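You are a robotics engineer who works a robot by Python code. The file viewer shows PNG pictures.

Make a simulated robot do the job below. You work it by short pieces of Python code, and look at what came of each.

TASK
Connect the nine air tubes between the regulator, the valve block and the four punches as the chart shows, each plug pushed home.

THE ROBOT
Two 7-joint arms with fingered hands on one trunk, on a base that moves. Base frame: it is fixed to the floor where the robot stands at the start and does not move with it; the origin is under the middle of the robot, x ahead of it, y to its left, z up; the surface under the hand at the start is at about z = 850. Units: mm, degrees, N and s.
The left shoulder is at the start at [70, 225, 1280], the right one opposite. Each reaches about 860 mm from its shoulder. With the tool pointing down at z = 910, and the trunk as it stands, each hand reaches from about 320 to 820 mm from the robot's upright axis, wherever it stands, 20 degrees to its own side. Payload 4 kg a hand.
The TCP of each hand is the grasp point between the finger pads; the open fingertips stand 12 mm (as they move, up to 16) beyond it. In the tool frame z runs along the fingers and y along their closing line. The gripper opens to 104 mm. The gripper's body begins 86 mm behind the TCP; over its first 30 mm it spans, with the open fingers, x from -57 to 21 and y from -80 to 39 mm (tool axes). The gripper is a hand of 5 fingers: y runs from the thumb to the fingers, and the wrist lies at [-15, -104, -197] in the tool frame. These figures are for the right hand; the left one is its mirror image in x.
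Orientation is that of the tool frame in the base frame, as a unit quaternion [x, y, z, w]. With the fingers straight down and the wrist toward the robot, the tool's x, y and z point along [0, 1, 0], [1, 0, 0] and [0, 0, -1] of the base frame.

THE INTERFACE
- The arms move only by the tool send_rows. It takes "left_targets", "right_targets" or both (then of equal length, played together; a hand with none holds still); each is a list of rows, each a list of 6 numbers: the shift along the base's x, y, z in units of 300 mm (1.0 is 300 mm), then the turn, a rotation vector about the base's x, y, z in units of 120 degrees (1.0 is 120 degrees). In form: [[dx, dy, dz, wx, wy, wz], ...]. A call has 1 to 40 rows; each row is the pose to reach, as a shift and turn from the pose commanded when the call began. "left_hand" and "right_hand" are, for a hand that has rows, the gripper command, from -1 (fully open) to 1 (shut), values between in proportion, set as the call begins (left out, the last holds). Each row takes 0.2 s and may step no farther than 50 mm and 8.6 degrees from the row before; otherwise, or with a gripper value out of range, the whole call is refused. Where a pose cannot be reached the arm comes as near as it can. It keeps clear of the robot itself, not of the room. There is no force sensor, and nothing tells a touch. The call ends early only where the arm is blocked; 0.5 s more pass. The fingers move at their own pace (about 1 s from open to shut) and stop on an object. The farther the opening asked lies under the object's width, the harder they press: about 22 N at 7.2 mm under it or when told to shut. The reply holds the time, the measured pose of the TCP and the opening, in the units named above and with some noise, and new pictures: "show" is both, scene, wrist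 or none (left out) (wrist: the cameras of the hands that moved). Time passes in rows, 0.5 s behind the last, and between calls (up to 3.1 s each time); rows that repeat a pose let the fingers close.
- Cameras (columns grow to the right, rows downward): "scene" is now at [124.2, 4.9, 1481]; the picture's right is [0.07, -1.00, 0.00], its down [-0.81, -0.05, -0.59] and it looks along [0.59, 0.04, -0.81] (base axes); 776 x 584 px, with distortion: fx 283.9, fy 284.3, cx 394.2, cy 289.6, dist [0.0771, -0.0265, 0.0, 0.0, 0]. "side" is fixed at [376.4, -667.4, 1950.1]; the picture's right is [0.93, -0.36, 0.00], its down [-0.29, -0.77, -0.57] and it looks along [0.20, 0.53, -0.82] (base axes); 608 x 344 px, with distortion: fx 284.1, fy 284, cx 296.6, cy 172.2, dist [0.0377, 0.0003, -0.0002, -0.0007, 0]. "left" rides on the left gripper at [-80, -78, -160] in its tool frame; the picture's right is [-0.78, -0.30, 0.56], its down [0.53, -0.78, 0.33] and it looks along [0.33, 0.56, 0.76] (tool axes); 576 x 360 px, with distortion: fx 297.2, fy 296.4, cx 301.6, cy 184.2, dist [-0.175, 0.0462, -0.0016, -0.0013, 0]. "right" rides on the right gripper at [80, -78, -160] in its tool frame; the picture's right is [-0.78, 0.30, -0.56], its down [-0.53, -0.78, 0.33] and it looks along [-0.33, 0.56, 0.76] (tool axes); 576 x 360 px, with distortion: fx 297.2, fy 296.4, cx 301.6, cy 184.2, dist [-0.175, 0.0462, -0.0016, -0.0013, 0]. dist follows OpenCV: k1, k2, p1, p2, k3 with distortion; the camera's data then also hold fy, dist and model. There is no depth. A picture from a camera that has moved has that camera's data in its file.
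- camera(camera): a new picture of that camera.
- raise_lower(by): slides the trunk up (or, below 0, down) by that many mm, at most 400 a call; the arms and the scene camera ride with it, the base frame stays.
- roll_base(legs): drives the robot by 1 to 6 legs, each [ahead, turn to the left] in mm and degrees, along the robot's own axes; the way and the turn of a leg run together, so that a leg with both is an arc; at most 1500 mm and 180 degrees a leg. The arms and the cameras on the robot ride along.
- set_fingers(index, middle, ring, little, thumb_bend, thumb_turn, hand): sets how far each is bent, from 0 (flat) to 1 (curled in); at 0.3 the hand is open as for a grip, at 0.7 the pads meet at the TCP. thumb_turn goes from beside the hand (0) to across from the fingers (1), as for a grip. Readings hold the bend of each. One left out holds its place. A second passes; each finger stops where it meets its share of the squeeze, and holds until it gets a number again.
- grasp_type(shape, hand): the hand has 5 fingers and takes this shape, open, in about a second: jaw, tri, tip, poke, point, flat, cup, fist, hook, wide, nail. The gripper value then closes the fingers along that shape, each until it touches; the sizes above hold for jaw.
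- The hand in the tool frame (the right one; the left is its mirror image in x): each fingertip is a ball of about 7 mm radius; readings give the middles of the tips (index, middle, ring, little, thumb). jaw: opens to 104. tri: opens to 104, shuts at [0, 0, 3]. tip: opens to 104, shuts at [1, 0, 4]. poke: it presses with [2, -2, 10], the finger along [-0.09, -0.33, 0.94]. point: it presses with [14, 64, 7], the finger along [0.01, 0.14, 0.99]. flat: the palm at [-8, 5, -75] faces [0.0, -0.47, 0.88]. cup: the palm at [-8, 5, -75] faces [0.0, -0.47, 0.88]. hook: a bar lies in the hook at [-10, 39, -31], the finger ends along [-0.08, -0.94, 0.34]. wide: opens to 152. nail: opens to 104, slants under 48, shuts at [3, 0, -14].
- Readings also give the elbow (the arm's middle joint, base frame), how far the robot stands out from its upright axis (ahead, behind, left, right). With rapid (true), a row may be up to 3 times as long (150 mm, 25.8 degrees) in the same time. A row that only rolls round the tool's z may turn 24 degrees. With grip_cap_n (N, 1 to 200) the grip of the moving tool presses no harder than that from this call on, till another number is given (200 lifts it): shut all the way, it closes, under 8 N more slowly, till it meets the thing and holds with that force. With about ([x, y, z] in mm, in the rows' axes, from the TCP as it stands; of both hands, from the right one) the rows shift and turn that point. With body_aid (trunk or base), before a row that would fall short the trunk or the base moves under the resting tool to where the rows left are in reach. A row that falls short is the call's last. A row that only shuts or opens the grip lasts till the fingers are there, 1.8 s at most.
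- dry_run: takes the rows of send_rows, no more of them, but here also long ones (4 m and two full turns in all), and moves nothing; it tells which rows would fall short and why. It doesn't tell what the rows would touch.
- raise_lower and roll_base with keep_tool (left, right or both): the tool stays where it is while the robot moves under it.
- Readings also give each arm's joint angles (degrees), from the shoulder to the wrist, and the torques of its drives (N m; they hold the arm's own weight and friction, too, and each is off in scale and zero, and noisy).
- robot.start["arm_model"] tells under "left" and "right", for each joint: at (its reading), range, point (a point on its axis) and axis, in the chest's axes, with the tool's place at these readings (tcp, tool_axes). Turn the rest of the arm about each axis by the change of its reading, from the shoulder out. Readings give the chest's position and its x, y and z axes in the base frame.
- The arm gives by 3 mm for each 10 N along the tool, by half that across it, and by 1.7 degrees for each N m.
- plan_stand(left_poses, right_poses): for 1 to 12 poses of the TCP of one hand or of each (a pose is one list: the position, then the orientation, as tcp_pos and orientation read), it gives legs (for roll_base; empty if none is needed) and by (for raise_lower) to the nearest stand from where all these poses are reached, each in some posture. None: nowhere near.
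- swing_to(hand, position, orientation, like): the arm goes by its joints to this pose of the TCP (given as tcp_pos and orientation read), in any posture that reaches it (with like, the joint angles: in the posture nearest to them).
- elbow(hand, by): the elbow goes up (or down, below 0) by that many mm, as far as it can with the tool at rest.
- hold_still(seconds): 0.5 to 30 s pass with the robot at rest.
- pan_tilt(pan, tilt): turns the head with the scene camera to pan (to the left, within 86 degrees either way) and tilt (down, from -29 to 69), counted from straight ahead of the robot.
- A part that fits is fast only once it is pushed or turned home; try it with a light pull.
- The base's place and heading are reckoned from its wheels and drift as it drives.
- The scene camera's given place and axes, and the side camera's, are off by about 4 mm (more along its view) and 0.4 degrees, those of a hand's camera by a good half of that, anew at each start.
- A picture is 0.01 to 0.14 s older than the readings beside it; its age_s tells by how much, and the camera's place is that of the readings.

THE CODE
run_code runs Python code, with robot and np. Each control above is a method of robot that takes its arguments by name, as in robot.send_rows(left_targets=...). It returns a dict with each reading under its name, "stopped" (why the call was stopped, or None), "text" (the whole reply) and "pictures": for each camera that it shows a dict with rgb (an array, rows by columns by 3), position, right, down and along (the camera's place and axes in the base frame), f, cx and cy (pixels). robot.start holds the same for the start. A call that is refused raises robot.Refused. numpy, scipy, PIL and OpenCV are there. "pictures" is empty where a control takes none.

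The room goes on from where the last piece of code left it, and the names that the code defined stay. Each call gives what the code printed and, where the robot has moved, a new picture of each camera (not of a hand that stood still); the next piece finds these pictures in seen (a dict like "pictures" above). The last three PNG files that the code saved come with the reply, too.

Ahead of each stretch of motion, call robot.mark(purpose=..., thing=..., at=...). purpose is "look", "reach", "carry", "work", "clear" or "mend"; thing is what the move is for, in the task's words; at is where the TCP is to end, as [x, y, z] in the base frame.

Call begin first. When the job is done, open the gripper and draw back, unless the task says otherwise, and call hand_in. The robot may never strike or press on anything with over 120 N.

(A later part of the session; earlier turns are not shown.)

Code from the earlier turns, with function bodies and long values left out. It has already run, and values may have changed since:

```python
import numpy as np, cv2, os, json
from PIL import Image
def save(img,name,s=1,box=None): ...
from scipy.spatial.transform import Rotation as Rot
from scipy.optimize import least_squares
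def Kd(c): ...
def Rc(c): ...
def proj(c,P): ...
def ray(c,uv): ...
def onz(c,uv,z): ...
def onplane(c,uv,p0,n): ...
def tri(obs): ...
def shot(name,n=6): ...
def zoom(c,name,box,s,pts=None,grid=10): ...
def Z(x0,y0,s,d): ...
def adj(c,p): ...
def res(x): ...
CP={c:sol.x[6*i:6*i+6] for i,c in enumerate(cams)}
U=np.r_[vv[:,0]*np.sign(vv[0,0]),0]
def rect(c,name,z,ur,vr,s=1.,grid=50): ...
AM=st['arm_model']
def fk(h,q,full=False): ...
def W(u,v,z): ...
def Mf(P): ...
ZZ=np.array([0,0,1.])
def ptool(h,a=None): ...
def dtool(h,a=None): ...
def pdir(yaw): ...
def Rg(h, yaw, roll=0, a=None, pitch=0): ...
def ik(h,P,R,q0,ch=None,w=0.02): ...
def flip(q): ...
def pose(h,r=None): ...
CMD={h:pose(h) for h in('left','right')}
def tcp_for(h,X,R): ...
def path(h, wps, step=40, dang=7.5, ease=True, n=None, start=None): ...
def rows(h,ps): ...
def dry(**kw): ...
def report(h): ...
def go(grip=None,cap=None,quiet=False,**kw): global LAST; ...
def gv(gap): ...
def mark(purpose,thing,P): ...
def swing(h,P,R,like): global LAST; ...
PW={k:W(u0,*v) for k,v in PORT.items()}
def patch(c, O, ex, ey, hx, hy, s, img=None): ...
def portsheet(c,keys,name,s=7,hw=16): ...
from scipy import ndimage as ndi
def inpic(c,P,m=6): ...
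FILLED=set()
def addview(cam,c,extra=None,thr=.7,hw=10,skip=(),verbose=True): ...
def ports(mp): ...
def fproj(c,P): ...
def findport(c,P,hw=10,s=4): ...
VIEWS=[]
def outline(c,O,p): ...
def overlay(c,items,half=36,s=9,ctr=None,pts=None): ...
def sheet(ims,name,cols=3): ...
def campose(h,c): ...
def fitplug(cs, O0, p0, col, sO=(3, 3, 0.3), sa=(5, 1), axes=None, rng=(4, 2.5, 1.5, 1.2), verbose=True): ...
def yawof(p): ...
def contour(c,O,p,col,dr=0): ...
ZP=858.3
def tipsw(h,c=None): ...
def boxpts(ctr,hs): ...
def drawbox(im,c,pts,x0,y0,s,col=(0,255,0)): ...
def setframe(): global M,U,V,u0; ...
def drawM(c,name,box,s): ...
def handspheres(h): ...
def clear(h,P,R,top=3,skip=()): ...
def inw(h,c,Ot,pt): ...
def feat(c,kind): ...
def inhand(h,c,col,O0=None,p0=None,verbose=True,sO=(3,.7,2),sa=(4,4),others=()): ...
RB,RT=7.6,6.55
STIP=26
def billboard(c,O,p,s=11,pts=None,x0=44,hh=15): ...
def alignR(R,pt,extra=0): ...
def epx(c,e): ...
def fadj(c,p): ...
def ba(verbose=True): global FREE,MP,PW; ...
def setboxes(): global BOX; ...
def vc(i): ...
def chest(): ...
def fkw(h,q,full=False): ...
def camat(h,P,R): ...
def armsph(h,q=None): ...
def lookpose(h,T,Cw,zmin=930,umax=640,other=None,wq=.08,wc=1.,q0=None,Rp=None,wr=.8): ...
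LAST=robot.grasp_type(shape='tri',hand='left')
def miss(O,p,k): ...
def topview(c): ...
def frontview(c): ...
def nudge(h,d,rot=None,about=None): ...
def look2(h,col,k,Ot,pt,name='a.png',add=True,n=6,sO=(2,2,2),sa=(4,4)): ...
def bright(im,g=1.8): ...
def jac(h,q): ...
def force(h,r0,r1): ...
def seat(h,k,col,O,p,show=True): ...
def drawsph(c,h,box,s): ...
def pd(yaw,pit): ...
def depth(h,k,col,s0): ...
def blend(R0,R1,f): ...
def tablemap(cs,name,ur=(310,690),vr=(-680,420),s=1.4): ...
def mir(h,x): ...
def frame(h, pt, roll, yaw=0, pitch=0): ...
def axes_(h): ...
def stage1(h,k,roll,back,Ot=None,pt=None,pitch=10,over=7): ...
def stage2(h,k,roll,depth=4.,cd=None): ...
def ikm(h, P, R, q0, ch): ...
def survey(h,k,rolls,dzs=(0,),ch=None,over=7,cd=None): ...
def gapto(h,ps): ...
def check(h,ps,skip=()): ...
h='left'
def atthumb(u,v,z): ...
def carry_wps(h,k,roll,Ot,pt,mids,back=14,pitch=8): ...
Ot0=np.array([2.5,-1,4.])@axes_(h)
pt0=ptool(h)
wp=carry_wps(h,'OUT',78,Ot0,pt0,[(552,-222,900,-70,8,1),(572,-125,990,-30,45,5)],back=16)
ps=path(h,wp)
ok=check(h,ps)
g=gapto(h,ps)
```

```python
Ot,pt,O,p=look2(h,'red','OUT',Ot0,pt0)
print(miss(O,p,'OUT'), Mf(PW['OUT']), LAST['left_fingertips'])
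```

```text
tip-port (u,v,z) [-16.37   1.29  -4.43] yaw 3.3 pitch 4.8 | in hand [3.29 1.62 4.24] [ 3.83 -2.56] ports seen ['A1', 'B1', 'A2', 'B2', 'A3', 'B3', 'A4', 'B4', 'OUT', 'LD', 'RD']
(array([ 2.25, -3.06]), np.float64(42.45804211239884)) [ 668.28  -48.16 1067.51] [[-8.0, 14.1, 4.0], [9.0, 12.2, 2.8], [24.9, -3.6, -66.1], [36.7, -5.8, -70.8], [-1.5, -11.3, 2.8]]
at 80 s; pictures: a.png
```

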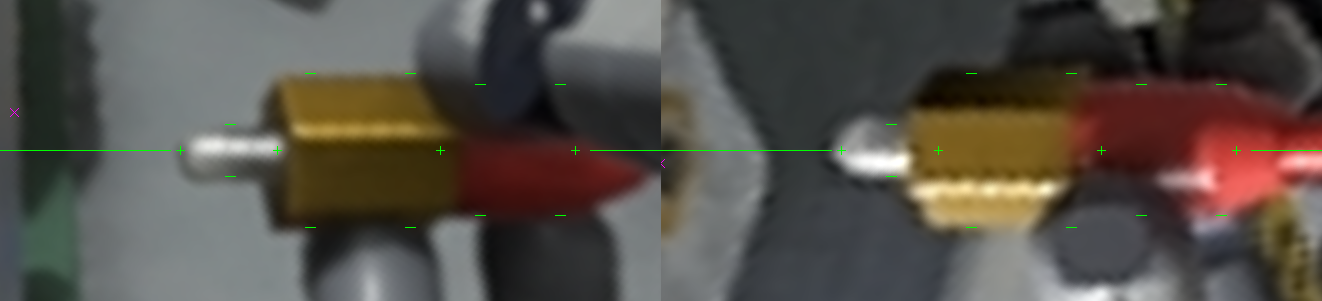

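```python
c3=shot('scene',12); i3=addview('scene',c3,hw=4); ba(True); cS=vc(i3)
sheet([overlay(cS,[(O,p)],half=22,s=16,pts=[PW['OUT']]),overlay(cS,[],half=22,s=16,ctr=O)],'a.png',2)
```

```text
scene 12 {'A2': [0.1, 0.1], 'B2': [0.4, -0.0], 'A3': [-0.1, 0.0], 'B3': [0.1, 0.1], 'A4': [0.1, 0.2], 'B4': [0.1, -0.0], 'OUT': [-0.1, -0.0], 'WD': [0.0, 0.1], 'WU': [-0.1, -0.1], 'RD': [-0.1, -0.1], 'RU': [-0.0, -0.2], 'CU': [-0.2, -0.0]}
rms 0.48 MP [ 668.4    12.56  -62.18   44.02  950.8   898.79  -18.22  940.69  -48.16 1067.47] EP [array([-1.04,  0.5 , -0.02])] L [ 0.77  3.65 -3.57 -0.17  0.09  0.16] R [ 0.89 -0.3   4.44  0.04  0.2   0.17] last [-0.01 -0.03  0.01 -0.    0.   -0.01]
at 80 s; pictures: a.png
```

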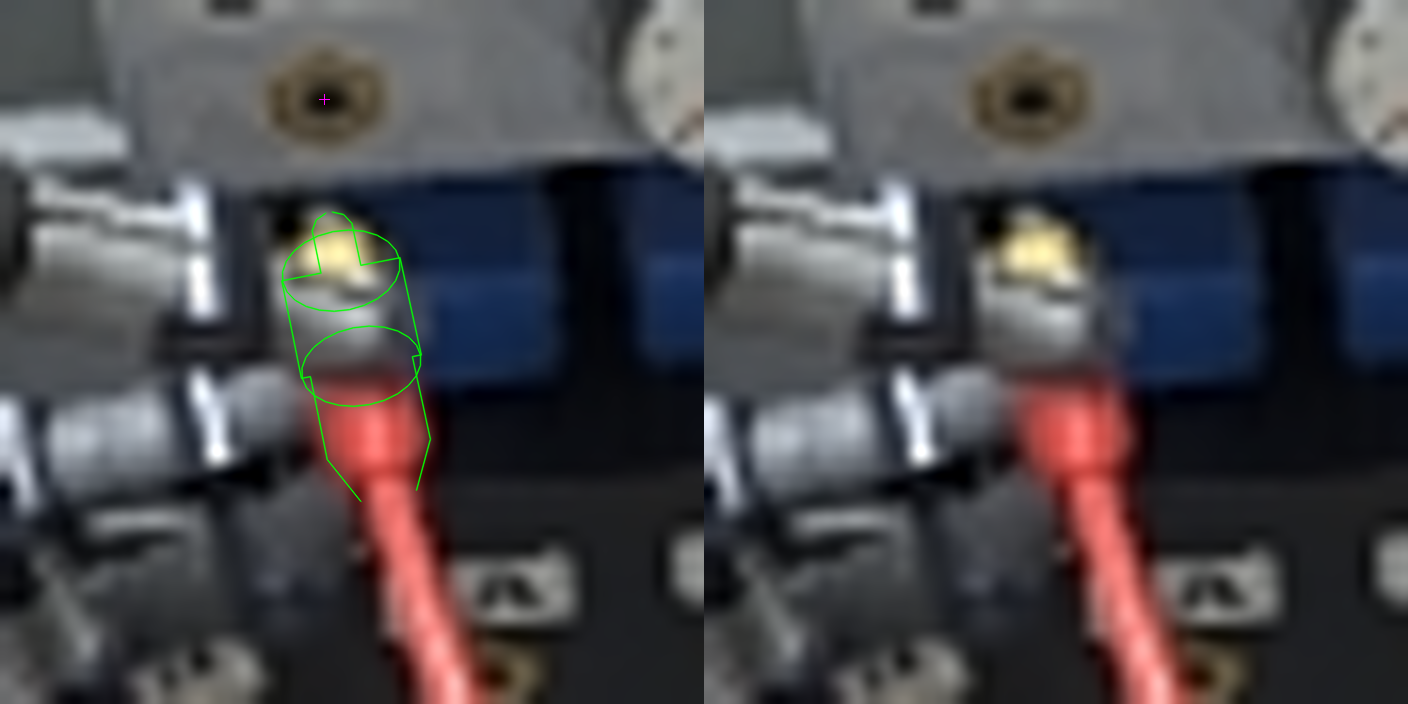

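```python
def contour2(c,O,p,col,dr=0):
    pts,nr,kd=contour(c,O,p,col,dr)
    vd=O-c['position']; vd/=np.linalg.norm(vd); n=np.cross(p,vd); n/=np.linalg.norm(n); b=-(p-vd*(p@vd)); b/=np.linalg.norm(b)
    P2=[];N2=[]
    for t in(-75,-60,-47,47,60,75):
        t=np.radians(t); e=b*np.cos(t)+n*np.sin(t); P2.append(O-p*14.3+e*(RT+dr)); N2.append(e)
    return np.r_[pts,P2],np.r_[nr,N2],kd+[col]*6
def fit2(cs,so,O0,p0,col,sO=3,sa=5,rng=(4,2.5,1.5,1.2),use=None,verbose=True):
    # so: per camera sigma (mm) of an unknown shift of that camera across its view
    e2=np.cross(ZZ,p0); e2/=np.linalg.norm(e2); axes=np.array([p0,e2,np.cross(p0,e2)]); nc=len(cs); B=[]
    for c in cs:
        vd=O0-c['position']; vd/=np.linalg.norm(vd); n=np.cross(p0,vd); n/=np.linalg.norm(n); B.append(np.array([np.cross(vd,n),n]))
    def un(x,j=None):
        p=p0+np.radians(x[3])*axes[1]+np.radians(x[4])*axes[2]; O=O0+x[:3]@axes
        if j is not None: O=O+x[5+nc+2*j:7+nc+2*j]@B[j]
        return O,p/np.linalg.norm(p)
    x=np.zeros(5+3*nc)
    for rg in rng:
        meas=[]
        for j,c in enumerate(cs):
            O,p=un(x,j); pts,nr,kd=contour2(c,O,p,col,x[5+j]); a=fproj(c,pts); N=fproj(c,pts+nr)-a; sc=np.linalg.norm(N,axis=1)
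            T=fproj(c,pts+p)-a; T/=np.linalg.norm(T,axis=1)[:,None]; N/=sc[:,None]
            side=np.abs(nr@p)<1e-3; Np=np.c_[-T[:,1],T[:,0]]; Np*=np.sign((Np*N).sum(1))[:,None]; N[side]=Np[side]
            half=max(rg*sc[side].mean(),1.2); ts=np.arange(-half-1,half+1.01,.125); ok=[];tg=[]
            for i in range(len(pts)):
                if use and use[j] and not use[j]((pts[i]-O)@p): continue
                q=a[i]+ts[:,None]*N[i]; f=ndi.map_coordinates(feat(c,kd[i]),[q[:,1],q[:,0]],order=1,mode='nearest')
                g=-ndi.gaussian_filter1d(f,5,order=1,mode='nearest')*8; k=8+np.argmax(g[8:-8])
                if g[k]>.025 and 8<k<len(ts)-9: ok.append(i); tg.append(a[i]+ts[k]*N[i])
            meas.append((ok,np.array(tg).reshape(-1,2),N[ok]))
        def f(x):
            r=[x[:3]/sO,x[3:5]/sa,x[5:5+nc]/.3,x[5+nc:]/np.repeat(so,2)]
            for j,(c,(ok,tg,N)) in enumerate(zip(cs,meas)):
                if not ok: continue
                e=((fproj(c,contour2(c,*un(x,j),col,x[5+j])[0][ok])-tg)*N).sum(1)/.4
                r.append(np.sign(e)*np.sqrt(np.log1p(e*e/1.5)*1.5))
            return np.concatenate(r)
        s=least_squares(f,x,method='lm'); x=s.x
    O,p=un(x); sd=np.sqrt(np.diag(np.linalg.inv(s.jac.T@s.jac)))
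    if verbose: print('plug',Mf(O),'yaw %.1f pitch %.1f'%(yawof(p),np.degrees(np.arcsin(p[2]))),'sd',sd[:5],'shifts',x[5+nc:],'n',[len(m[0]) for m in meas],'cost %.0f'%(2*s.cost))
    return O,p,[un(x,j)[0] for j in range(nc)]
cO=adj(shot('left',6),CP['left']); cI=vc(i3-1)
O2,p2,Os=fit2([cO,cI,cS],[2.5,.4,.5],O,p,'red',use=[None,None,lambda s:s<-5])
print('tip-port',Mf(O2+p2*STIP-PW['OUT']))
sheet([billboard(c,o,p2,pts=[PW['OUT']],x0=50,s=8) for c,o in zip((cO,cI,cS),Os)],'a.png',3)
```

```text
plug [ 626.3   -48.89 1061.13] yaw 3.0 pitch 3.8 sd [0.47 0.54 0.54 0.64 0.5 ] shifts [-0.42  0.35  0.16  0.12 -0.24 -0.01] n [32, 33, 13] cost 59
tip-port [-16.06   0.6   -4.62]
at 80 s; pictures: a.png
```

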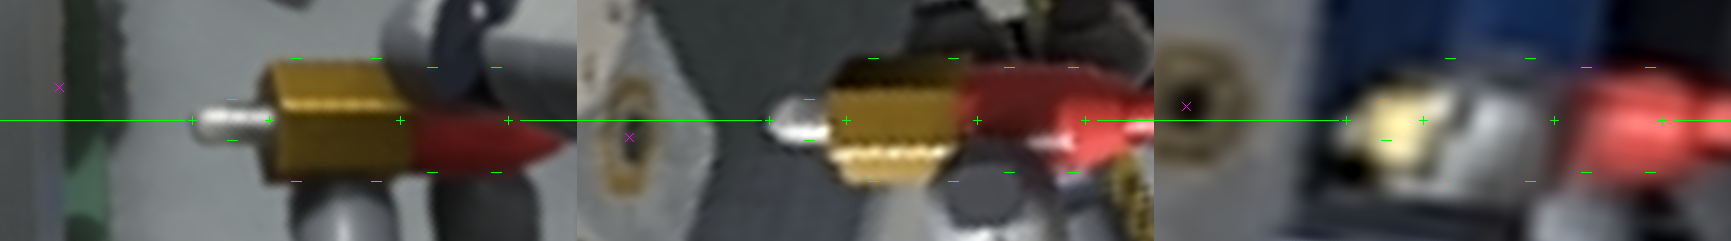

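```python
def aim(h,k,O,p,dep,yaw=0,pitch=2,off=(0,0)):
    # commanded pose that puts the measured plug's tip at depth dep on the port's axis
    Pc,Rc_=CMD[h]; q=pd(yaw,pitch); ax=np.cross(p,q); Q=Rot.from_rotvec(ax/max(np.linalg.norm(ax),1e-9)*np.arcsin(np.linalg.norm(ax))).as_matrix()
    T=O+p*STIP; return PW[k]+W(dep,*off)+Q@(Pc-T),Q@Rc_
def look3(h,col,k,Ot,pt,scene=True,name='a.png',add=False,sO=2.5,sa=4,rng=(4,2.5,1.5,1.2),idle=True):
    o='left' if h=='right' else 'right'; c1=shot(h,6); cs=[adj(c1,CP[h])]; so=[1.5]; use=[None]; ii=[]
    if idle: ii.append(addview(o,shot(o,8),hw=4,verbose=False,skip=() if add else (k,))); so.append(.4); use.append(None)
    if scene: ii.append(addview('scene',shot('scene',8),hw=4,verbose=False,skip=() if add else (k,))); so.append(.6); use.append(lambda s:s<-5)
    ba(False); cs+=[vc(i) for i in ii]; P,R=campose(h,c1)
    O,p,Os=fit2(cs,so,P+R@Ot,R@pt,col,sO,sa,rng,use,verbose=False); Ot=R.T@(O-P); pt=R.T@p; ax=axes_(h)
    print('tip-port',Mf(O+p*STIP-PW[k]),'yaw %.1f pitch %.1f'%(yawof(p),np.degrees(np.arcsin(p[2]))),'| in hand',ax@Ot,np.degrees(ax@pt)[1:],'| shifts',[round(float(np.linalg.norm(x-O)),1) for x in Os],'ports',[len(VIEWS[i]['obs']) for i in ii])
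    sheet([billboard(c,x,p,pts=[PW[k]],x0=46,s=8,hh=17) for c,x in zip(cs,Os)],name,3)
    if not add:
        for i in ii[::-1]: VIEWS.pop(i)
    return Ot,pt,O,p
O,p=O2,p2
tg=aim(h,'OUT',O,p,-2.5); mark('carry','red tube, plug into OUT',tg[0]); go(left=path(h,[tg],n=3))
Ot,pt,O,p=look3(h,'red','OUT',Ot,pt)
```

```text
left: uvz [ 637.17  -43.14 1067.2 ] err [-0.61 -0.1   0.39] rot [-0.04  0.03 -0.12] gap 12.9 q [34, 36, -26, 110, 71, -82, 144] chest z 1278.8
tip-port [-1.45  0.97  1.02] yaw 1.4 pitch 4.0 | in hand [4.17 0.91 4.25] [ 2.99 -3.84] | shifts [0.9, 0.2, 0.1] ports [9, 11]
at 81 s; pictures: scene, left, side, a.png
```

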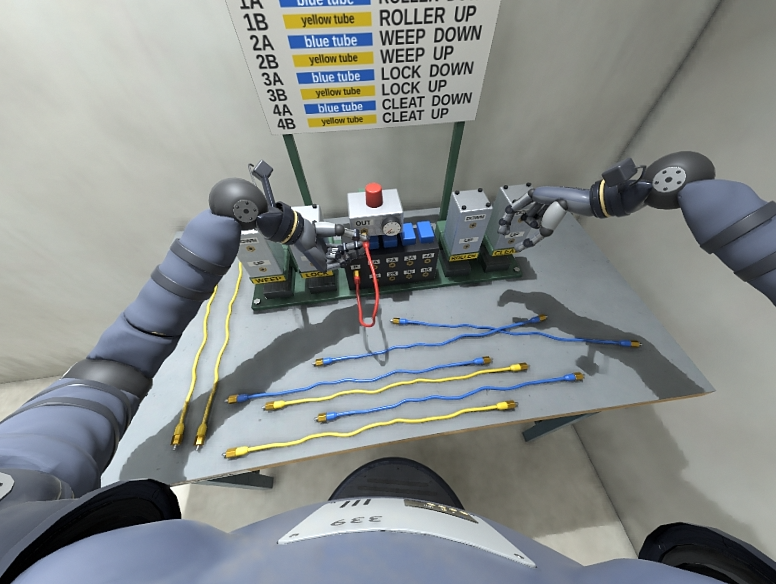

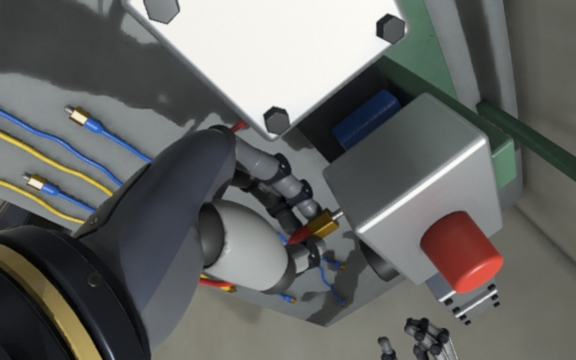

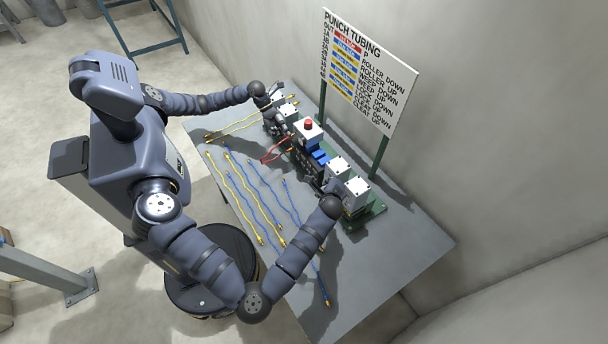

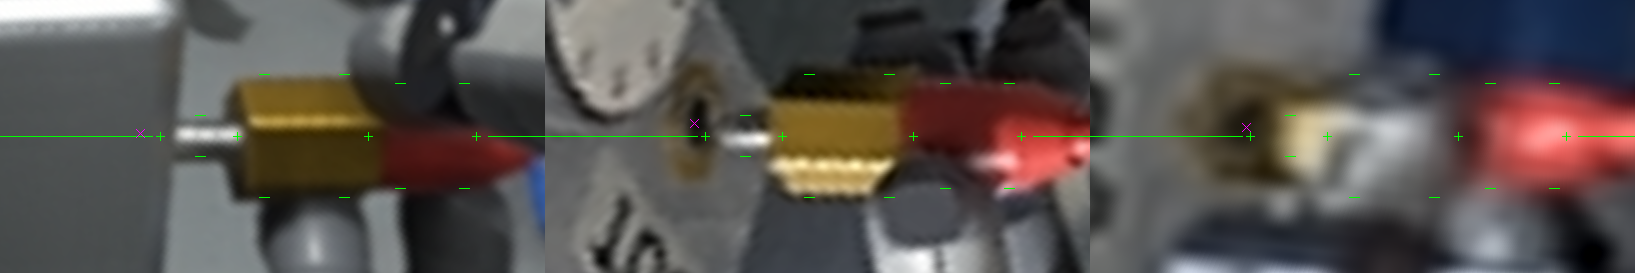

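```python
r0=LAST
ps=[aim(h,'OUT',O,p,d,0.5,3,off=(-.1,-.2)) for d in(-1,2,6)]; mark('work','red tube, plug into OUT',ps[-1][0]); go(left=ps)
print('F',force(h,r0,LAST),LAST['left_fingertips'])
Ot,pt,O,p=look3(h,'red','OUT',Ot,pt)
```

```text
left: uvz [ 643.25  -43.94 1067.  ] err [-2.02 -0.21  0.92] rot [ 0.04 -0.04 -0.16] gap 12.9 q [35, 35, -27, 107, 72, -82, 143] chest z 1279.8
F [2.49 2.86 0.78] [[-7.7, 12.7, 3.9], [9.0, 12.2, 2.8], [24.9, -3.6, -66.1], [36.7, -5.8, -70.8], [-0.4, -10.4, 2.3]]
tip-port [ 2.11 -2.01  0.34] yaw -1.5 pitch 4.4 | in hand [2.02 0.86 2.9 ] [ 1.4  -2.15] | shifts [0.8, 0.1, 0.2] ports [9, 12]
at 82 s; pictures: scene, left, side, a.png
```

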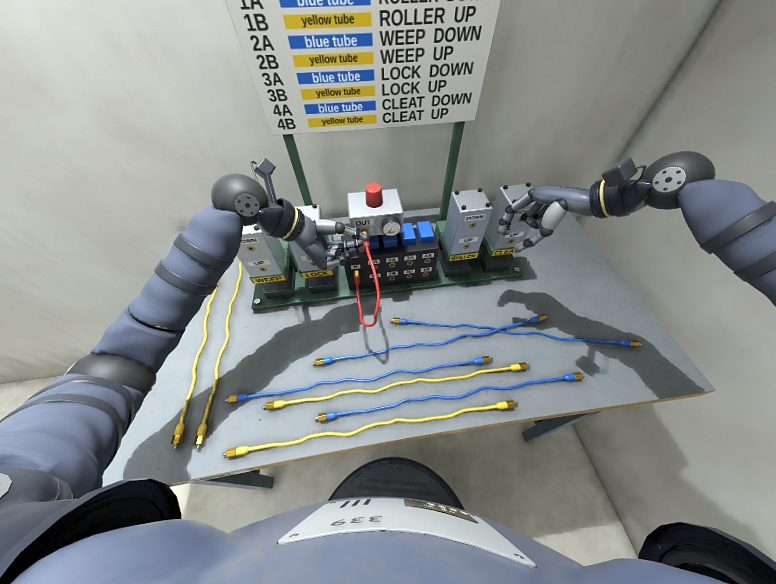

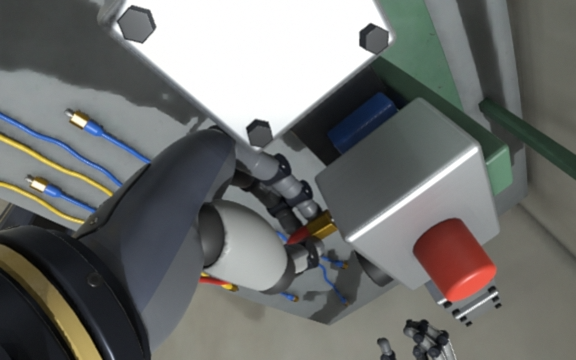

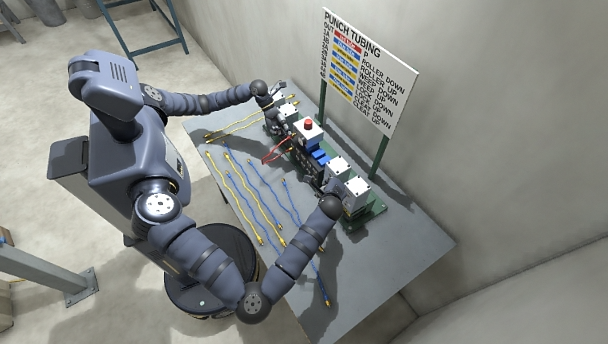

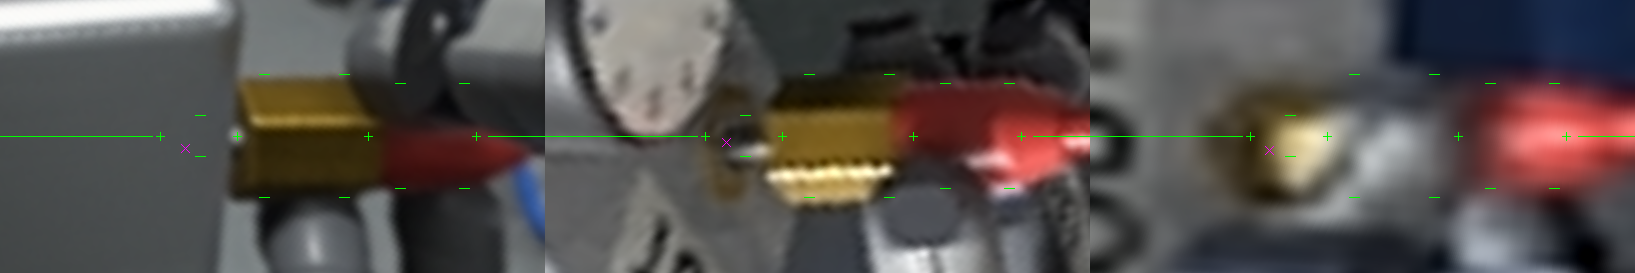

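```python
def seat(h,k,col,d0,p0=None,name='a.png',idle=True,own=True,scene=False,rng=(4,2.5,1.5,1.2)):
    # depth of a plug that is in its port, from the hand cameras
    o='left' if h=='right' else 'right'; cs=[];so=[];use=[]; p0=U if p0 is None else p0; c1=None
    if own: c1=shot(h,5); cs.append(adj(c1,CP[h])); so.append(1.2); use.append(lambda s:s<11)
    for nm,on,s_ in((o,idle,.4),('scene',scene,.6)):
        if on:
            i=addview(nm,shot(nm,6),hw=4,verbose=False,skip=(k,)); ba(False); cs.append(vc(i)); VIEWS.pop(i); so.append(s_); use.append((lambda s:s<11) if nm!='scene' else (lambda s:s<1))
    O,p,Os=fit2(cs,so,PW[k]+p0*(d0-STIP),p0,col,3,4,rng,use,verbose=False)
    m,t=miss(O,p,k); s='depth %.1f miss %s yaw %.1f pitch %.1f shifts %s'%(STIP-t,m.round(1),yawof(p),np.degrees(np.arcsin(p[2])),[round(float(np.linalg.norm(x-O)),1) for x in Os])
    if c1 is not None:
        P,R=campose(h,c1); ax=axes_(h); s+=' | in hand %s %s'%((ax@R.T@(Os[0]-P)).round(1),np.degrees(ax@R.T@p)[1:].round(0))
    print(s); sheet([billboard(c,x,p,pts=[PW[k]],x0=36,s=8,hh=17) for c,x in zip(cs,Os)],name,3)
    return STIP-t,O,p
def push(h,ds,lat=(0,0)):
    P,R=CMD[h]; ok=go(**{h:[(P+W(d,*lat),R) for d in ds]}); ft=LAST[h+'_fingertips']; print('F',force(h,r0,LAST),ft[0],ft[1],ft[4]); return ok
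push(h,[2,4]); d,O,p=seat(h,'OUT','red',4.5)
```

```text
left: uvz [ 644.4   -43.79 1066.3 ] err [-4.88 -0.15  0.22] rot [ 0.21 -0.04 -0.31] gap 12.0 q [36, 35, -27, 106, 72, -82, 142] chest z 1279.3
F [6.6  0.43 1.31] [-6.5, 13.7, 3.6] [9.0, 12.2, 2.8] [0.4, -10.1, 0.8]
depth 3.9 miss [-1.5  0.3] yaw -1.6 pitch 4.2 shifts [0.9, 0.1] | in hand [2.4 1.4 4.1] [ 2. -2.]
at 83 s; pictures: scene, side, a.png
```

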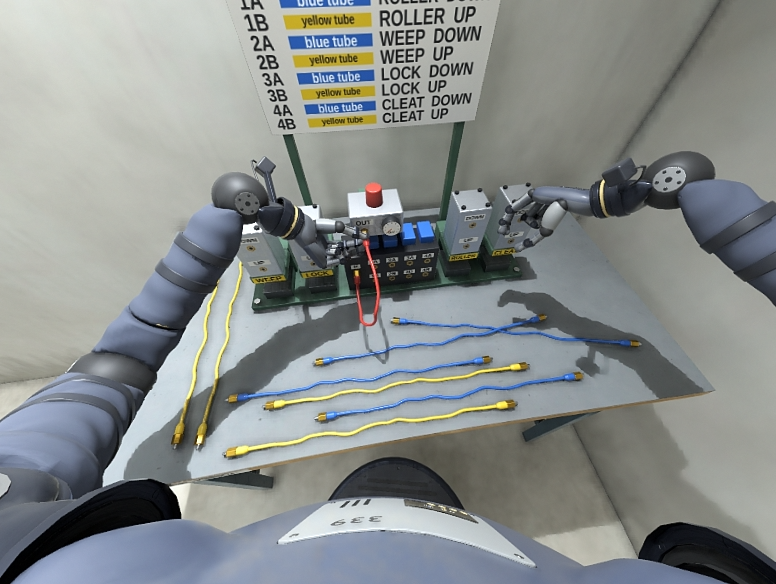

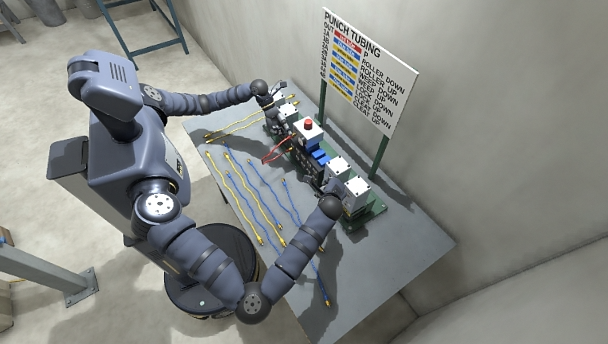

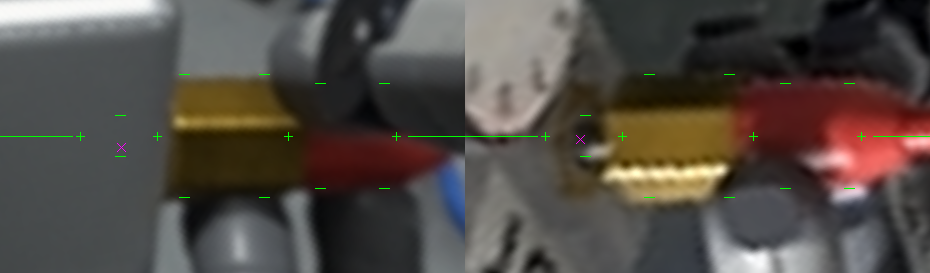

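```python
push(h,[2.5,5]); d,O,p=seat(h,'OUT','red',6.5)
```

```text
left: uvz [ 647.14  -45.81 1066.2 ] err [-7.14 -2.1   0.12] rot [ 0.14 -0.01 -0.49] gap 12.0 q [36, 35, -27, 105, 72, -83, 142] chest z 1278.4
F [12.57  0.23  1.5 ] [-7.4, 13.5, 4.6] [9.0, 12.2, 2.8] [1.3, -9.7, 0.3]
depth 4.9 miss [-1.9  0.2] yaw -0.7 pitch 5.1 shifts [1.0, 0.1] | in hand [1.5 0.8 3.3] [ 1. -4.]
at 83 s; pictures: scene, side, a.png
```

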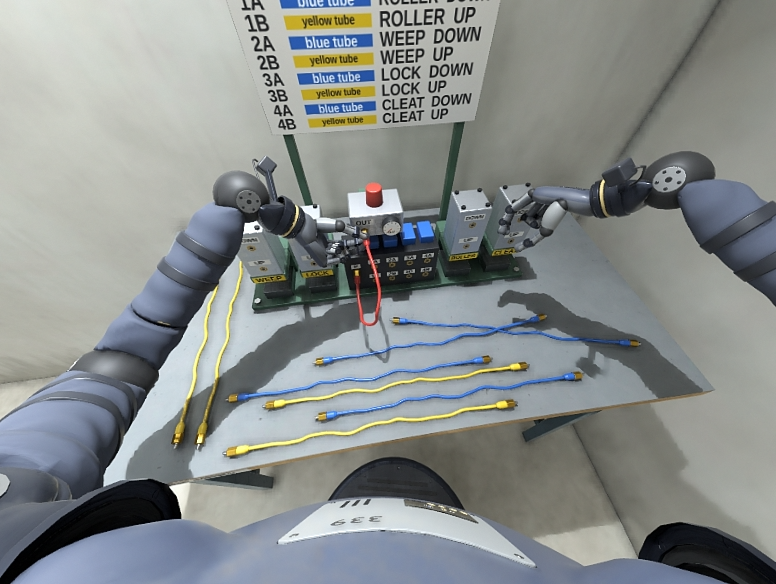

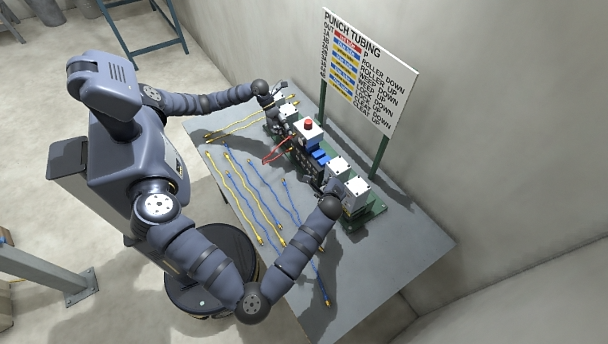

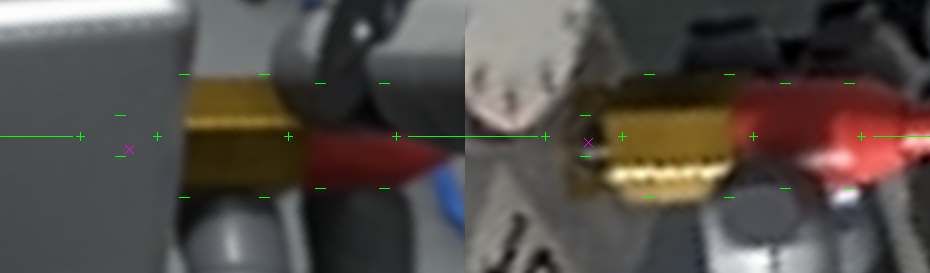

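```python
P,R=CMD[h]; go(left=[(P+W(2.5,1,0),R),(P+W(5,2,0),R)]); print('F',force(h,r0,LAST),LAST['left_fingertips']); d,O,p=seat(h,'OUT','red',7.5)
```

```text
left: uvz [ 650.55  -43.87 1068.7 ] err [-8.72 -2.09  2.62] rot [ 0.15  0.15 -0.47] gap 11.7 q [37, 35, -27, 104, 72, -83, 141] chest z 1278.4
F [13.4   1.09  1.8 ] [[-7.8, 13.0, 4.1], [10.2, 10.6, 2.7], [24.9, -3.6, -66.1], [36.7, -5.8, -70.8], [0.9, -9.7, 2.0]]
depth 8.8 miss [-2.1  0.5] yaw -2.3 pitch 2.3 shifts [1.4, 0.1] | in hand [1.1 0.9 4.8] [ 3. -1.]
at 84 s; pictures: scene, left, side, a.png
```

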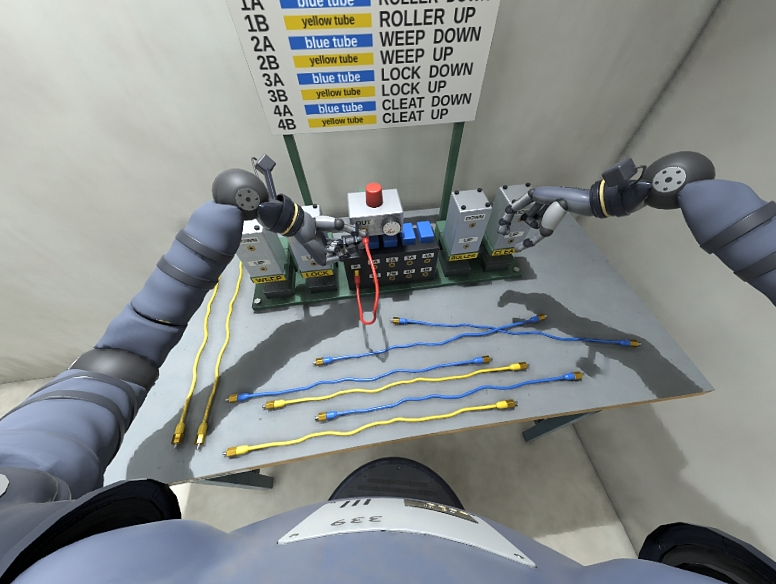

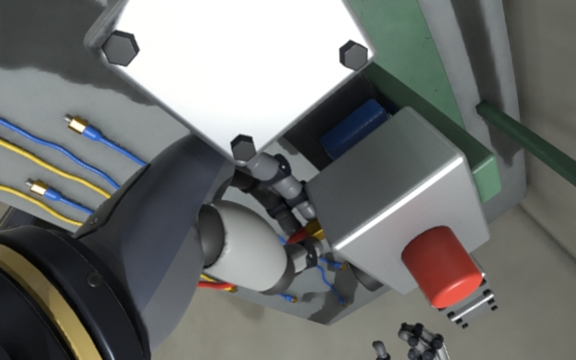

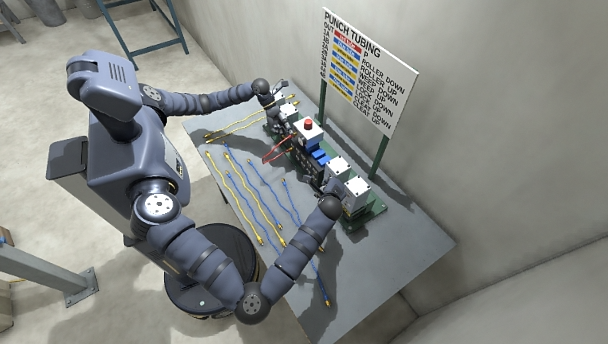

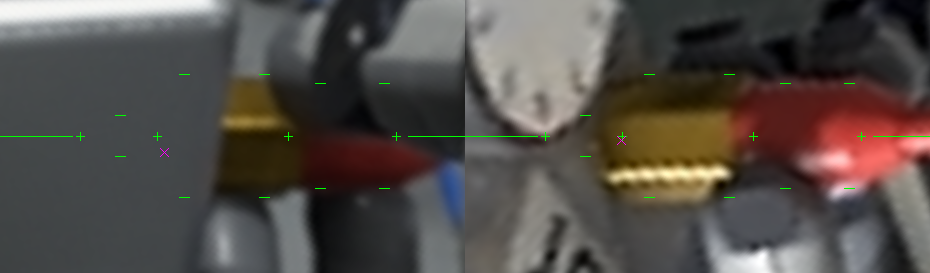

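```python
P,R=CMD[h]; mark('work','red tube, light pull at OUT',P-13*U); go(left=[(P+W(-7,-1,0),R),(P+W(-13.5,-2,0),R)]); print('F',force(h,r0,LAST),LAST['left_fingertips']); d,O,p=seat(h,'OUT','red',9)
```

```text
left: uvz [ 645.73  -43.88 1067.3 ] err [-0.05 -0.14  1.22] rot [ 0.01 -0.3   0.05] gap 12.2 q [36, 35, -27, 107, 72, -82, 142] chest z 1279.8
F [-3.95  3.01 -1.58] [[-8.2, 12.1, 3.3], [9.2, 9.3, 1.8], [24.9, -3.6, -66.1], [36.7, -5.8, -70.8], [-2.9, -10.7, 1.7]]
depth 9.3 miss [-1.5  0.1] yaw 0.3 pitch 0.7 shifts [1.1, 0.1] | in hand [ 5.8 -0.3  3.3] [ 6. -3.]
at 85 s; pictures: scene, left, side, a.png
```

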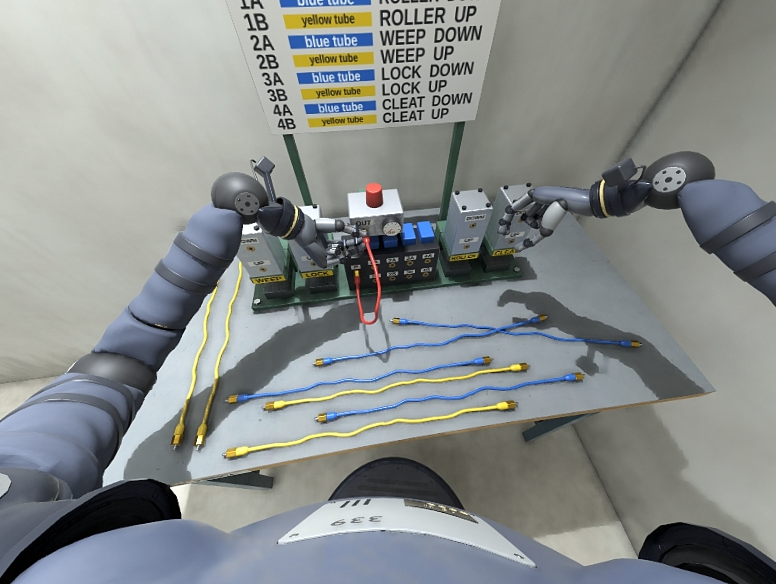

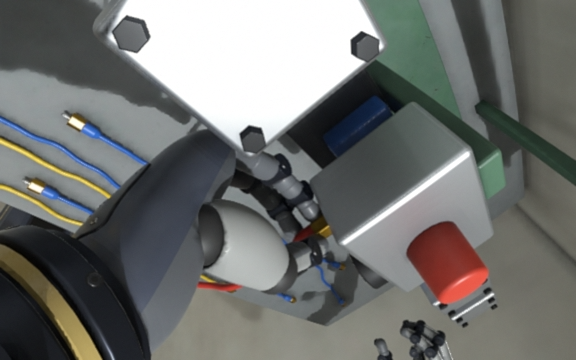

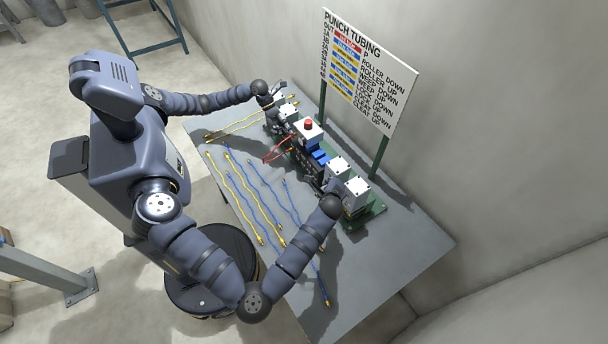

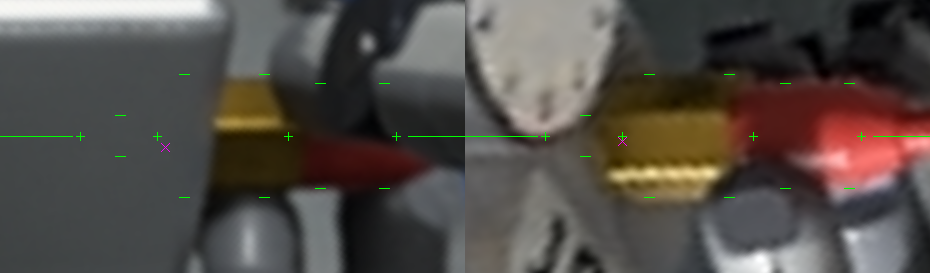

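```python
FILLED.add('OUT')
def surv(h,k,rolls,dzs=(0,),ch=None):
    ch=chest()[0] if ch is None else np.array(ch,float); Ot=np.array([2.5,0,4.])@axes_(h)
    for dz in dzs:
        for ro in rolls:
            c2=ch.copy(); c2[2]+=dz; a=stage1(h,k,ro,-10,Ot,ptool(h),0); b=stage1(h,k,ro,-20,Ot,ptool(h),0)
            qa,ea,ma=ikm(h,*b,[60,5,-65,70,35,-95,145],c2); print(k,'dz',dz,'roll',ro,qa.round().astype(int),'e%.0f m%.0f'%(ea,ma),clear(h,*a,top=3))
surv('left','RU',[0,15,30,45,60,75])
surv('right','B1',[50,55,60,65,70])
cS=adj(shot('scene',10),CP['scene']); Image.fromarray(bright(rect(cS,None,ZP,(310,620),(-680,420),1.6,50),1.2)).save('a.png')
```

```text
RU dz 0 roll 0 [  81  -19  -90   41   64 -109  160] e88 m0 [(1.8, 'R', 33), (23.5, 'C', 10), (35.9, 'block', 22)]
RU dz 0 roll 15 [ 82 -19 -90  37  70 -99 161] e45 m0 [(1.8, 'R', 33), (27.8, 'block', 20), (36.8, 'Rdie', 24)]
RU dz 0 roll 30 [ 82 -19 -90  33  76 -89 158] e3 m0 [(1.8, 'R', 33), (16.1, 'block', 20), (32.4, 'sol', 20)]
RU dz 0 roll 45 [ 66  -9 -60  54  49 -91 159] e0 m10 [(1.9, 'R', 33), (9.4, 'block', 20), (25.3, 'sol', 16)]
RU dz 0 roll 60 [ 55  -3 -49  66  45 -84 156] e0 m16 [(3.9, 'R', 22), (9.7, 'block', 20), (21.4, 'sol', 16)]
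RU dz 0 roll 75 [ 47   1 -45  73  50 -72 152] e0 m20 [(-9.2, 'reg', 2), (2.6, 'gauge', 9), (3.9, 'R', 22)]
B1 dz 0 roll 50 [ 52   4 -57  67  51 -86 130] e0 m23 [(-7.8, 'reg', 1), (-3.2, 'gauge', 9), (1.7, 'block', 33)]
B1 dz 0 roll 55 [ 50   5 -54  67  53 -83 127] e0 m24 [(1.7, 'block', 33), (4.9, 'gauge', 9), (7.5, 'reg', 1)]
B1 dz 0 roll 60 [ 47   5 -50  67  55 -81 124] e0 m24 [(1.7, 'block', 33), (15.4, 'plate', 22), (15.5, 'gauge', 9)]
B1 dz 0 roll 65 [ 45   6 -47  66  58 -80 120] e0 m25 [(1.7, 'block', 33), (13.1, 'plate', 22), (21.9, 'sol', 2)]
B1 dz 0 roll 70 [ 44   7 -46  65  62 -77 117] e0 m26 [(1.7, 'block', 33), (9.4, 'plate', 20), (9.9, 'sol', 2)]
at 85 s; pictures: a.png
```

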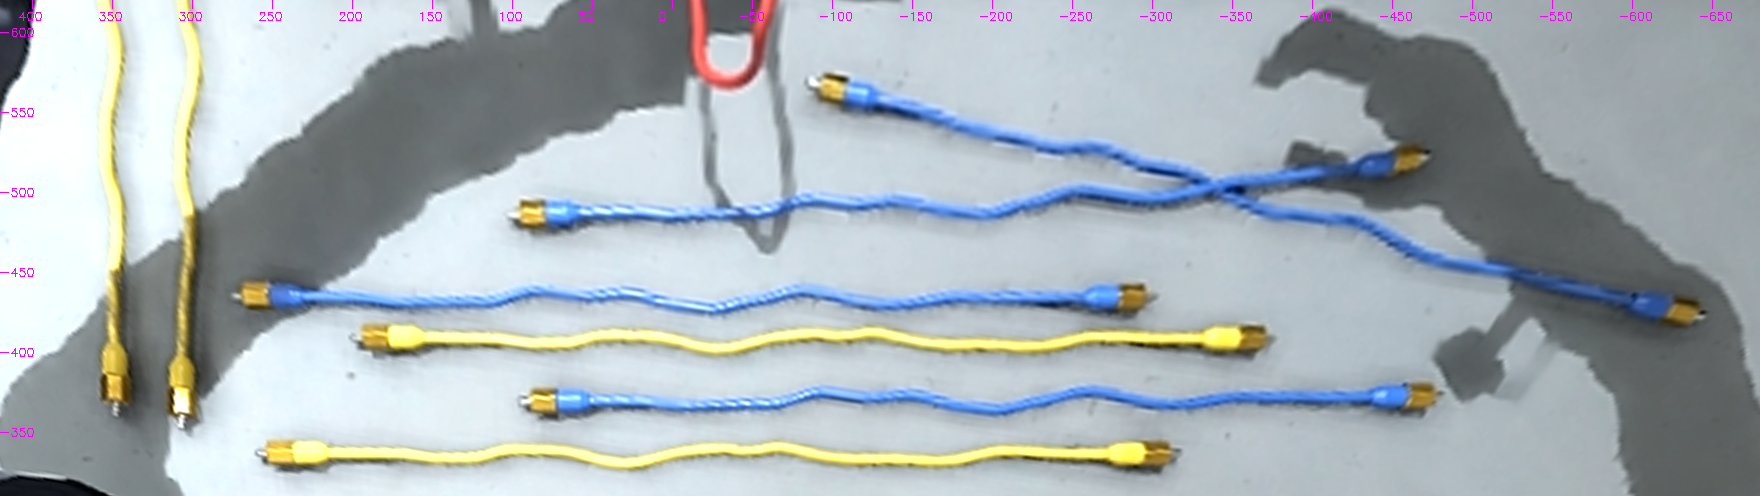

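```python
O,p=fitplug([cS],W(409,-353,ZP),pdir(-91),'yellow')
h='left'; Rgp=Rg(h,yawof(p),-1); Pg=tcp_for(h,O-2.5*p,Rgp)
qg,e,m=ikm(h,Pg,Rgp,[60,-12,-91,74,22,-95,110],chest()[0]); print(qg.round(),e,m)
qi,e,m=ikm(h,*stage1(h,'RU',52,0,np.array([2.5,0,4.])@axes_(h),ptool(h),0),[60,-5,-55,60,45,-88,156],chest()[0])
oth=np.vstack([armsph(h,qg),armsph(h,qi)])
PL,RL,qL=lookpose('right',PW['RU']-15*U,W(520,-500,1130),other=oth,Rp=CMD['right'][1])
sheet([billboard(cS,O,p,s=8)],'a.png')
```

```text
plug [ 408.11 -351.68  858.29] yaw -87.9 pitch -0.0 x [-1.31 -0.91 -0.01  3.12 -0.02  0.39] sd [0.35 0.25 0.3  1.42 0.96] n [35] cost 17.5
[ 42. -19. -90.  75.   4. -96. 106.] 26.45047852234567 4.940400089026298e-09
look q [ 52.  54. -56.  64. 115. -60. -25.] tcp [ 590.74 -464.05  952.03] cam [ 518.63 -499.67 1130.36] px [[158.83  62.29]] z [-0.13  0.53 -0.84] y [ 0.98  0.22 -0.01] pen [0.   0.41 0.   0.  ] turn 4.61139803322222
at 85 s; pictures: a.png
```

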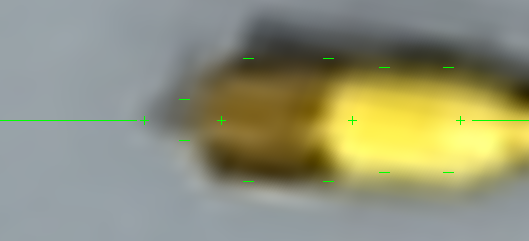

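```python
print(AM['left']['range'],AM['right']['range'],chest(),LAST.keys())
P0,R0=CMD[h]; ret=(P0-R0[:,2]*45-5*U,R0)
wp=[ret,(W(520,0,1110),blend(R0,Rgp,.4)),(W(430,-200,1020),blend(R0,Rgp,.85)),(Pg+35*ZZ,Rgp),(Pg,Rgp)]
ps=path(h,wp); print(dry(left=ps))
pq=lambda P,R:[*map(float,P),*map(float,Rot.from_matrix(R).as_quat())]
print(robot.plan_stand(left_poses=[pq(Pg,Rgp)])['text'])
```

```text
[[-66.0, 170.0], [-23.0, 147.0], [-147.0, 147.0], [2.0, 144.0], [-164.0, 164.0], [-115.0, 115.0], [-172.0, 172.0]] [[-66.0, 170.0], [-23.0, 147.0], [-147.0, 147.0], [2.0, 144.0], [-164.0, 164.0], [-115.0, 115.0], [-172.0, 172.0]] (array([  89.9,    0.6, 1279.8]), array([[ 1., -0., -0.],
       [ 0.,  1.,  0.],
       [ 0., -0.,  1.]])) dict_keys(['stopped', 'text', 'clock', 'left_tcp_pos', 'left_orientation', 'left_finger_gap', 'left_shape', 'left_bend', 'left_fingertips', 'left_joint angles', 'left_joint torques', 'left_elbow', 'right_tcp_pos', 'right_orientation', 'right_finger_gap', 'right_shape', 'right_bend', 'right_fingertips', 'right_joint angles', 'right_joint torques', 'right_elbow', "left joints allow a turn about the tool's z of", 'trunk travel left (down, up)', 'robot x, y, heading', 'stands out', 'chest position', 'chest axes', 'head pan, tilt', 'pictures'])
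left hand would fall short: row 18, 19, 20, 21 (row 18: the arm would meet the robot's body; short by 13.0 mm and 1.0 degrees; no clear posture reaches the last pose from here; it does with the tool turned by [-29.0, -8.0, -1.0] degrees about the base axes; with body_aid the robot looks for a place from which the rows are in reach)
left fingertips at the last pose, as now bent (base frame): [[488.0, -257.0, 861.0], [481.0, -242.0, 860.0], [461.0, -223.0, 926.0], [456.0, -211.0, 930.0], [464.0, -258.0, 861.0]]
legs: [[0.0, -90.0], [75.0, 0.0], [0.0, 90.0]]
by: 0.0
at 85 s; pictures: scene, side
```

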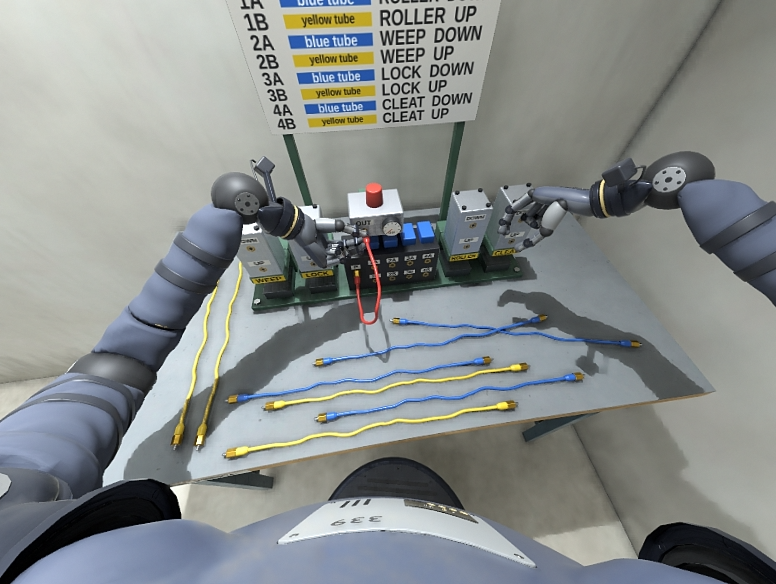

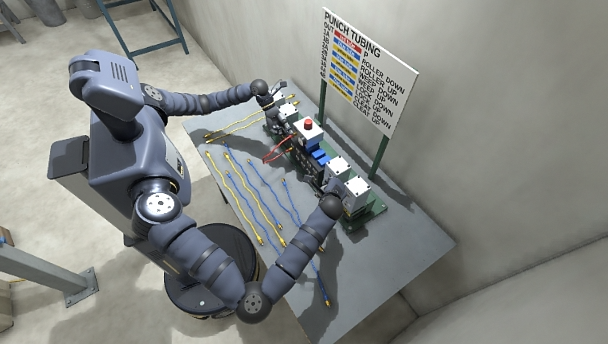

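```python
print(LAST['stands out'],LAST['robot x, y, heading'],LAST['trunk travel left (down, up)'])
HD=[-45,-35,-25,-15,0,15,25,35,45]
def margin(h,P,R,hd,dz=0):
    best=(-99,None)
    for q0 in([60,5,-65,70,35,-95,145],[45,10,-60,70,20,-70,60]):
        q,e,m=ikm(h,P,R,q0,np.array([90,0,1280+dz,hd])); v=m if e<1 else -e
        if v>best[0] or best[1] is None: best=(v,q)
        if v>10: break
    return best
def row(h,nm,P,R,dz=0): print('%-5s %-14s'%(h,nm),' '.join('%4.0f'%margin(h,P,R,hd,dz)[0] for hd in HD))
print(' '*20,' '.join('%4d'%x for x in HD))
for h_,L in(('left',dict(Y3=(408,-352,-88),Bb=(520,-452,-80),Y4=(338,-293,-90),Bc=(435,-278,-90),Bd=(373,-460,-90),Ba=(428,-622,-100),Y2=(378,306,-180),Y1=(383,350,-180))),('right',dict(Y3=(410,168,90),Bb=(487,78,90),Y4=(338,228,90),Bc=(437,252,90),Bd=(370,72,90),Ba=(562,-109,79),Y2=(378,306,180)))):
    for nm,(u,v,y) in L.items():
        R=Rg(h_,y,-1); row(h_,'pick '+nm,tcp_for(h_,W(u,v,ZP),R),R)
for h_,L in(('left',[('RU',50),('RD',60),('CU',30),('CU',60),('CD',60),('WU',10),('WU',50),('WD',50),('LU',10),('LU',50),('LD',50),('B2',0),('B3',12),('A2',10),('A3',10),('A4',30)]),('right',[('B1',62),('A1',60),('B2',50),('B3',38),('B4',25),('A2',45),('A3',30),('A4',20),('WU',50),('WD',60),('LU',50),('LD',60),('RU',20),('RD',40),('CU',20),('CD',40)])):
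    for k,ro in L: row(h_,'%s r%d'%(k,ro),*stage1(h_,k,ro,-20,np.array([2.5,0,4.])@axes_(h_),ptool(h_),0))
```

```text
[628.0, 270.0, 486.0, 573.0] [92.1, -2.6, 0.0] [-774.0, 166.0]
                      -45  -35  -25  -15    0   15   25   35   45
left  pick Y3          12   13    8    7  -28  -80 -107 -124 -132
left  pick Bb          17   20    4  -37 -109 -177 -216 -246 -264
left  pick Y4           9    9    8    6    1  -31  -47  -56  -58
left  pick Bc           9   12   12   13    8  -17  -48  -74  -91
left  pick Bd          15   10   -9  -54 -116 -165 -185 -194 -190
left  pick Ba         -11  -55 -104 -154 -228 -291 -320 -334 -331
left  pick Y2          17   17   16   30   18   35   41   44   38
left  pick Y1          17    0   15   31   37   42   45   35   33
right pick Y3         -46  -46  -39  -24    2   11   12   11    9
right pick Bb         -61  -41  -14    4   15   23   20   16   15
right pick Y4         -18  -32  -39  -40  -28    0    5    7   10
right pick Bc        -101 -108 -106  -94  -59  -11    6   14   14
right pick Bd           3    5    8   12   15   16   13   12    9
right pick Ba         -31    3   12   23   40   29   22   16   11
right pick Y2        -149 -147 -135 -111  -60    1   12   22   33
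left  RU r50            4    5    8   13   12  -27  -83 -140 -194
left  RD r60            4    5    8   12   14    0  -57 -115 -173
left  CU r30            0    2   10  -13  -83 -164 -219 -273 -324
left  CU r60           13   15   15   13   -6  -88 -146 -204 -257
left  CD r60            5    9   13   12    0  -84 -143 -202 -259
left  WU r10           16   11   13   11   12   14   14   14   -3
left  WU r50           12   13   12   14   23   19   18   20   12
left  WD r50            6    9   10   12   20   17   17   17   12
left  LU r10            2    2    2    3    8   13   13   -1  -54
left  LU r50           13   12   14   17   21   18   19   17    3
left  LD r50            9   10   11   17   17   17   17   17    4
left  B2 r0             3    0    0    0    8  -43  -93 -143 -191
left  B3 r12            1    0    0    3   11  -41  -92 -142 -191
left  A2 r10            2   -3  -22   -5    7  -11  -62 -115 -166
left  A3 r10            0  -13  -22    0    9  -41  -93 -145 -196
left  A4 r30           -7   -3    1    5   12  -17  -70 -123 -176
right B1 r62         -137  -85  -33    5   25   36   35   31   35
right A1 r60         -135  -81  -27    8   25   28   30   27   23
right B2 r50         -133  -80  -28    8   28   29   31   27   31
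right B3 r38         -131  -78  -26    8   23   22   24   24   16
right B4 r25         -131  -79  -28    8   18   17   18   22   13
right A2 r45         -135  -81  -27    8   20   19   21   23   17
right A3 r30         -137  -84  -30    7   17   16   17   18   13
right A4 r20         -135  -82  -28    8   15   15   15   16   13
right WU r50         -270 -227 -176 -122  -38   11   17   13    9
right WD r60         -261 -211 -156  -99  -12   14   16   12    8
right LU r50         -210 -159 -105  -49    9   18   16   12   10
right LD r60         -196 -142  -85  -27   12   18   16   12   10
right RU r20         -106  -51    0   17   15   15   16   22   26
right RD r40          -91  -38    5   16   16   16   18   12    7
right CU r20          -91  -40    4   21   17   16   19   38   36
right CD r40          -90  -44   -8   17   16   17   19    9    7
at 85 s; pictures: none, as the robot has not moved
```

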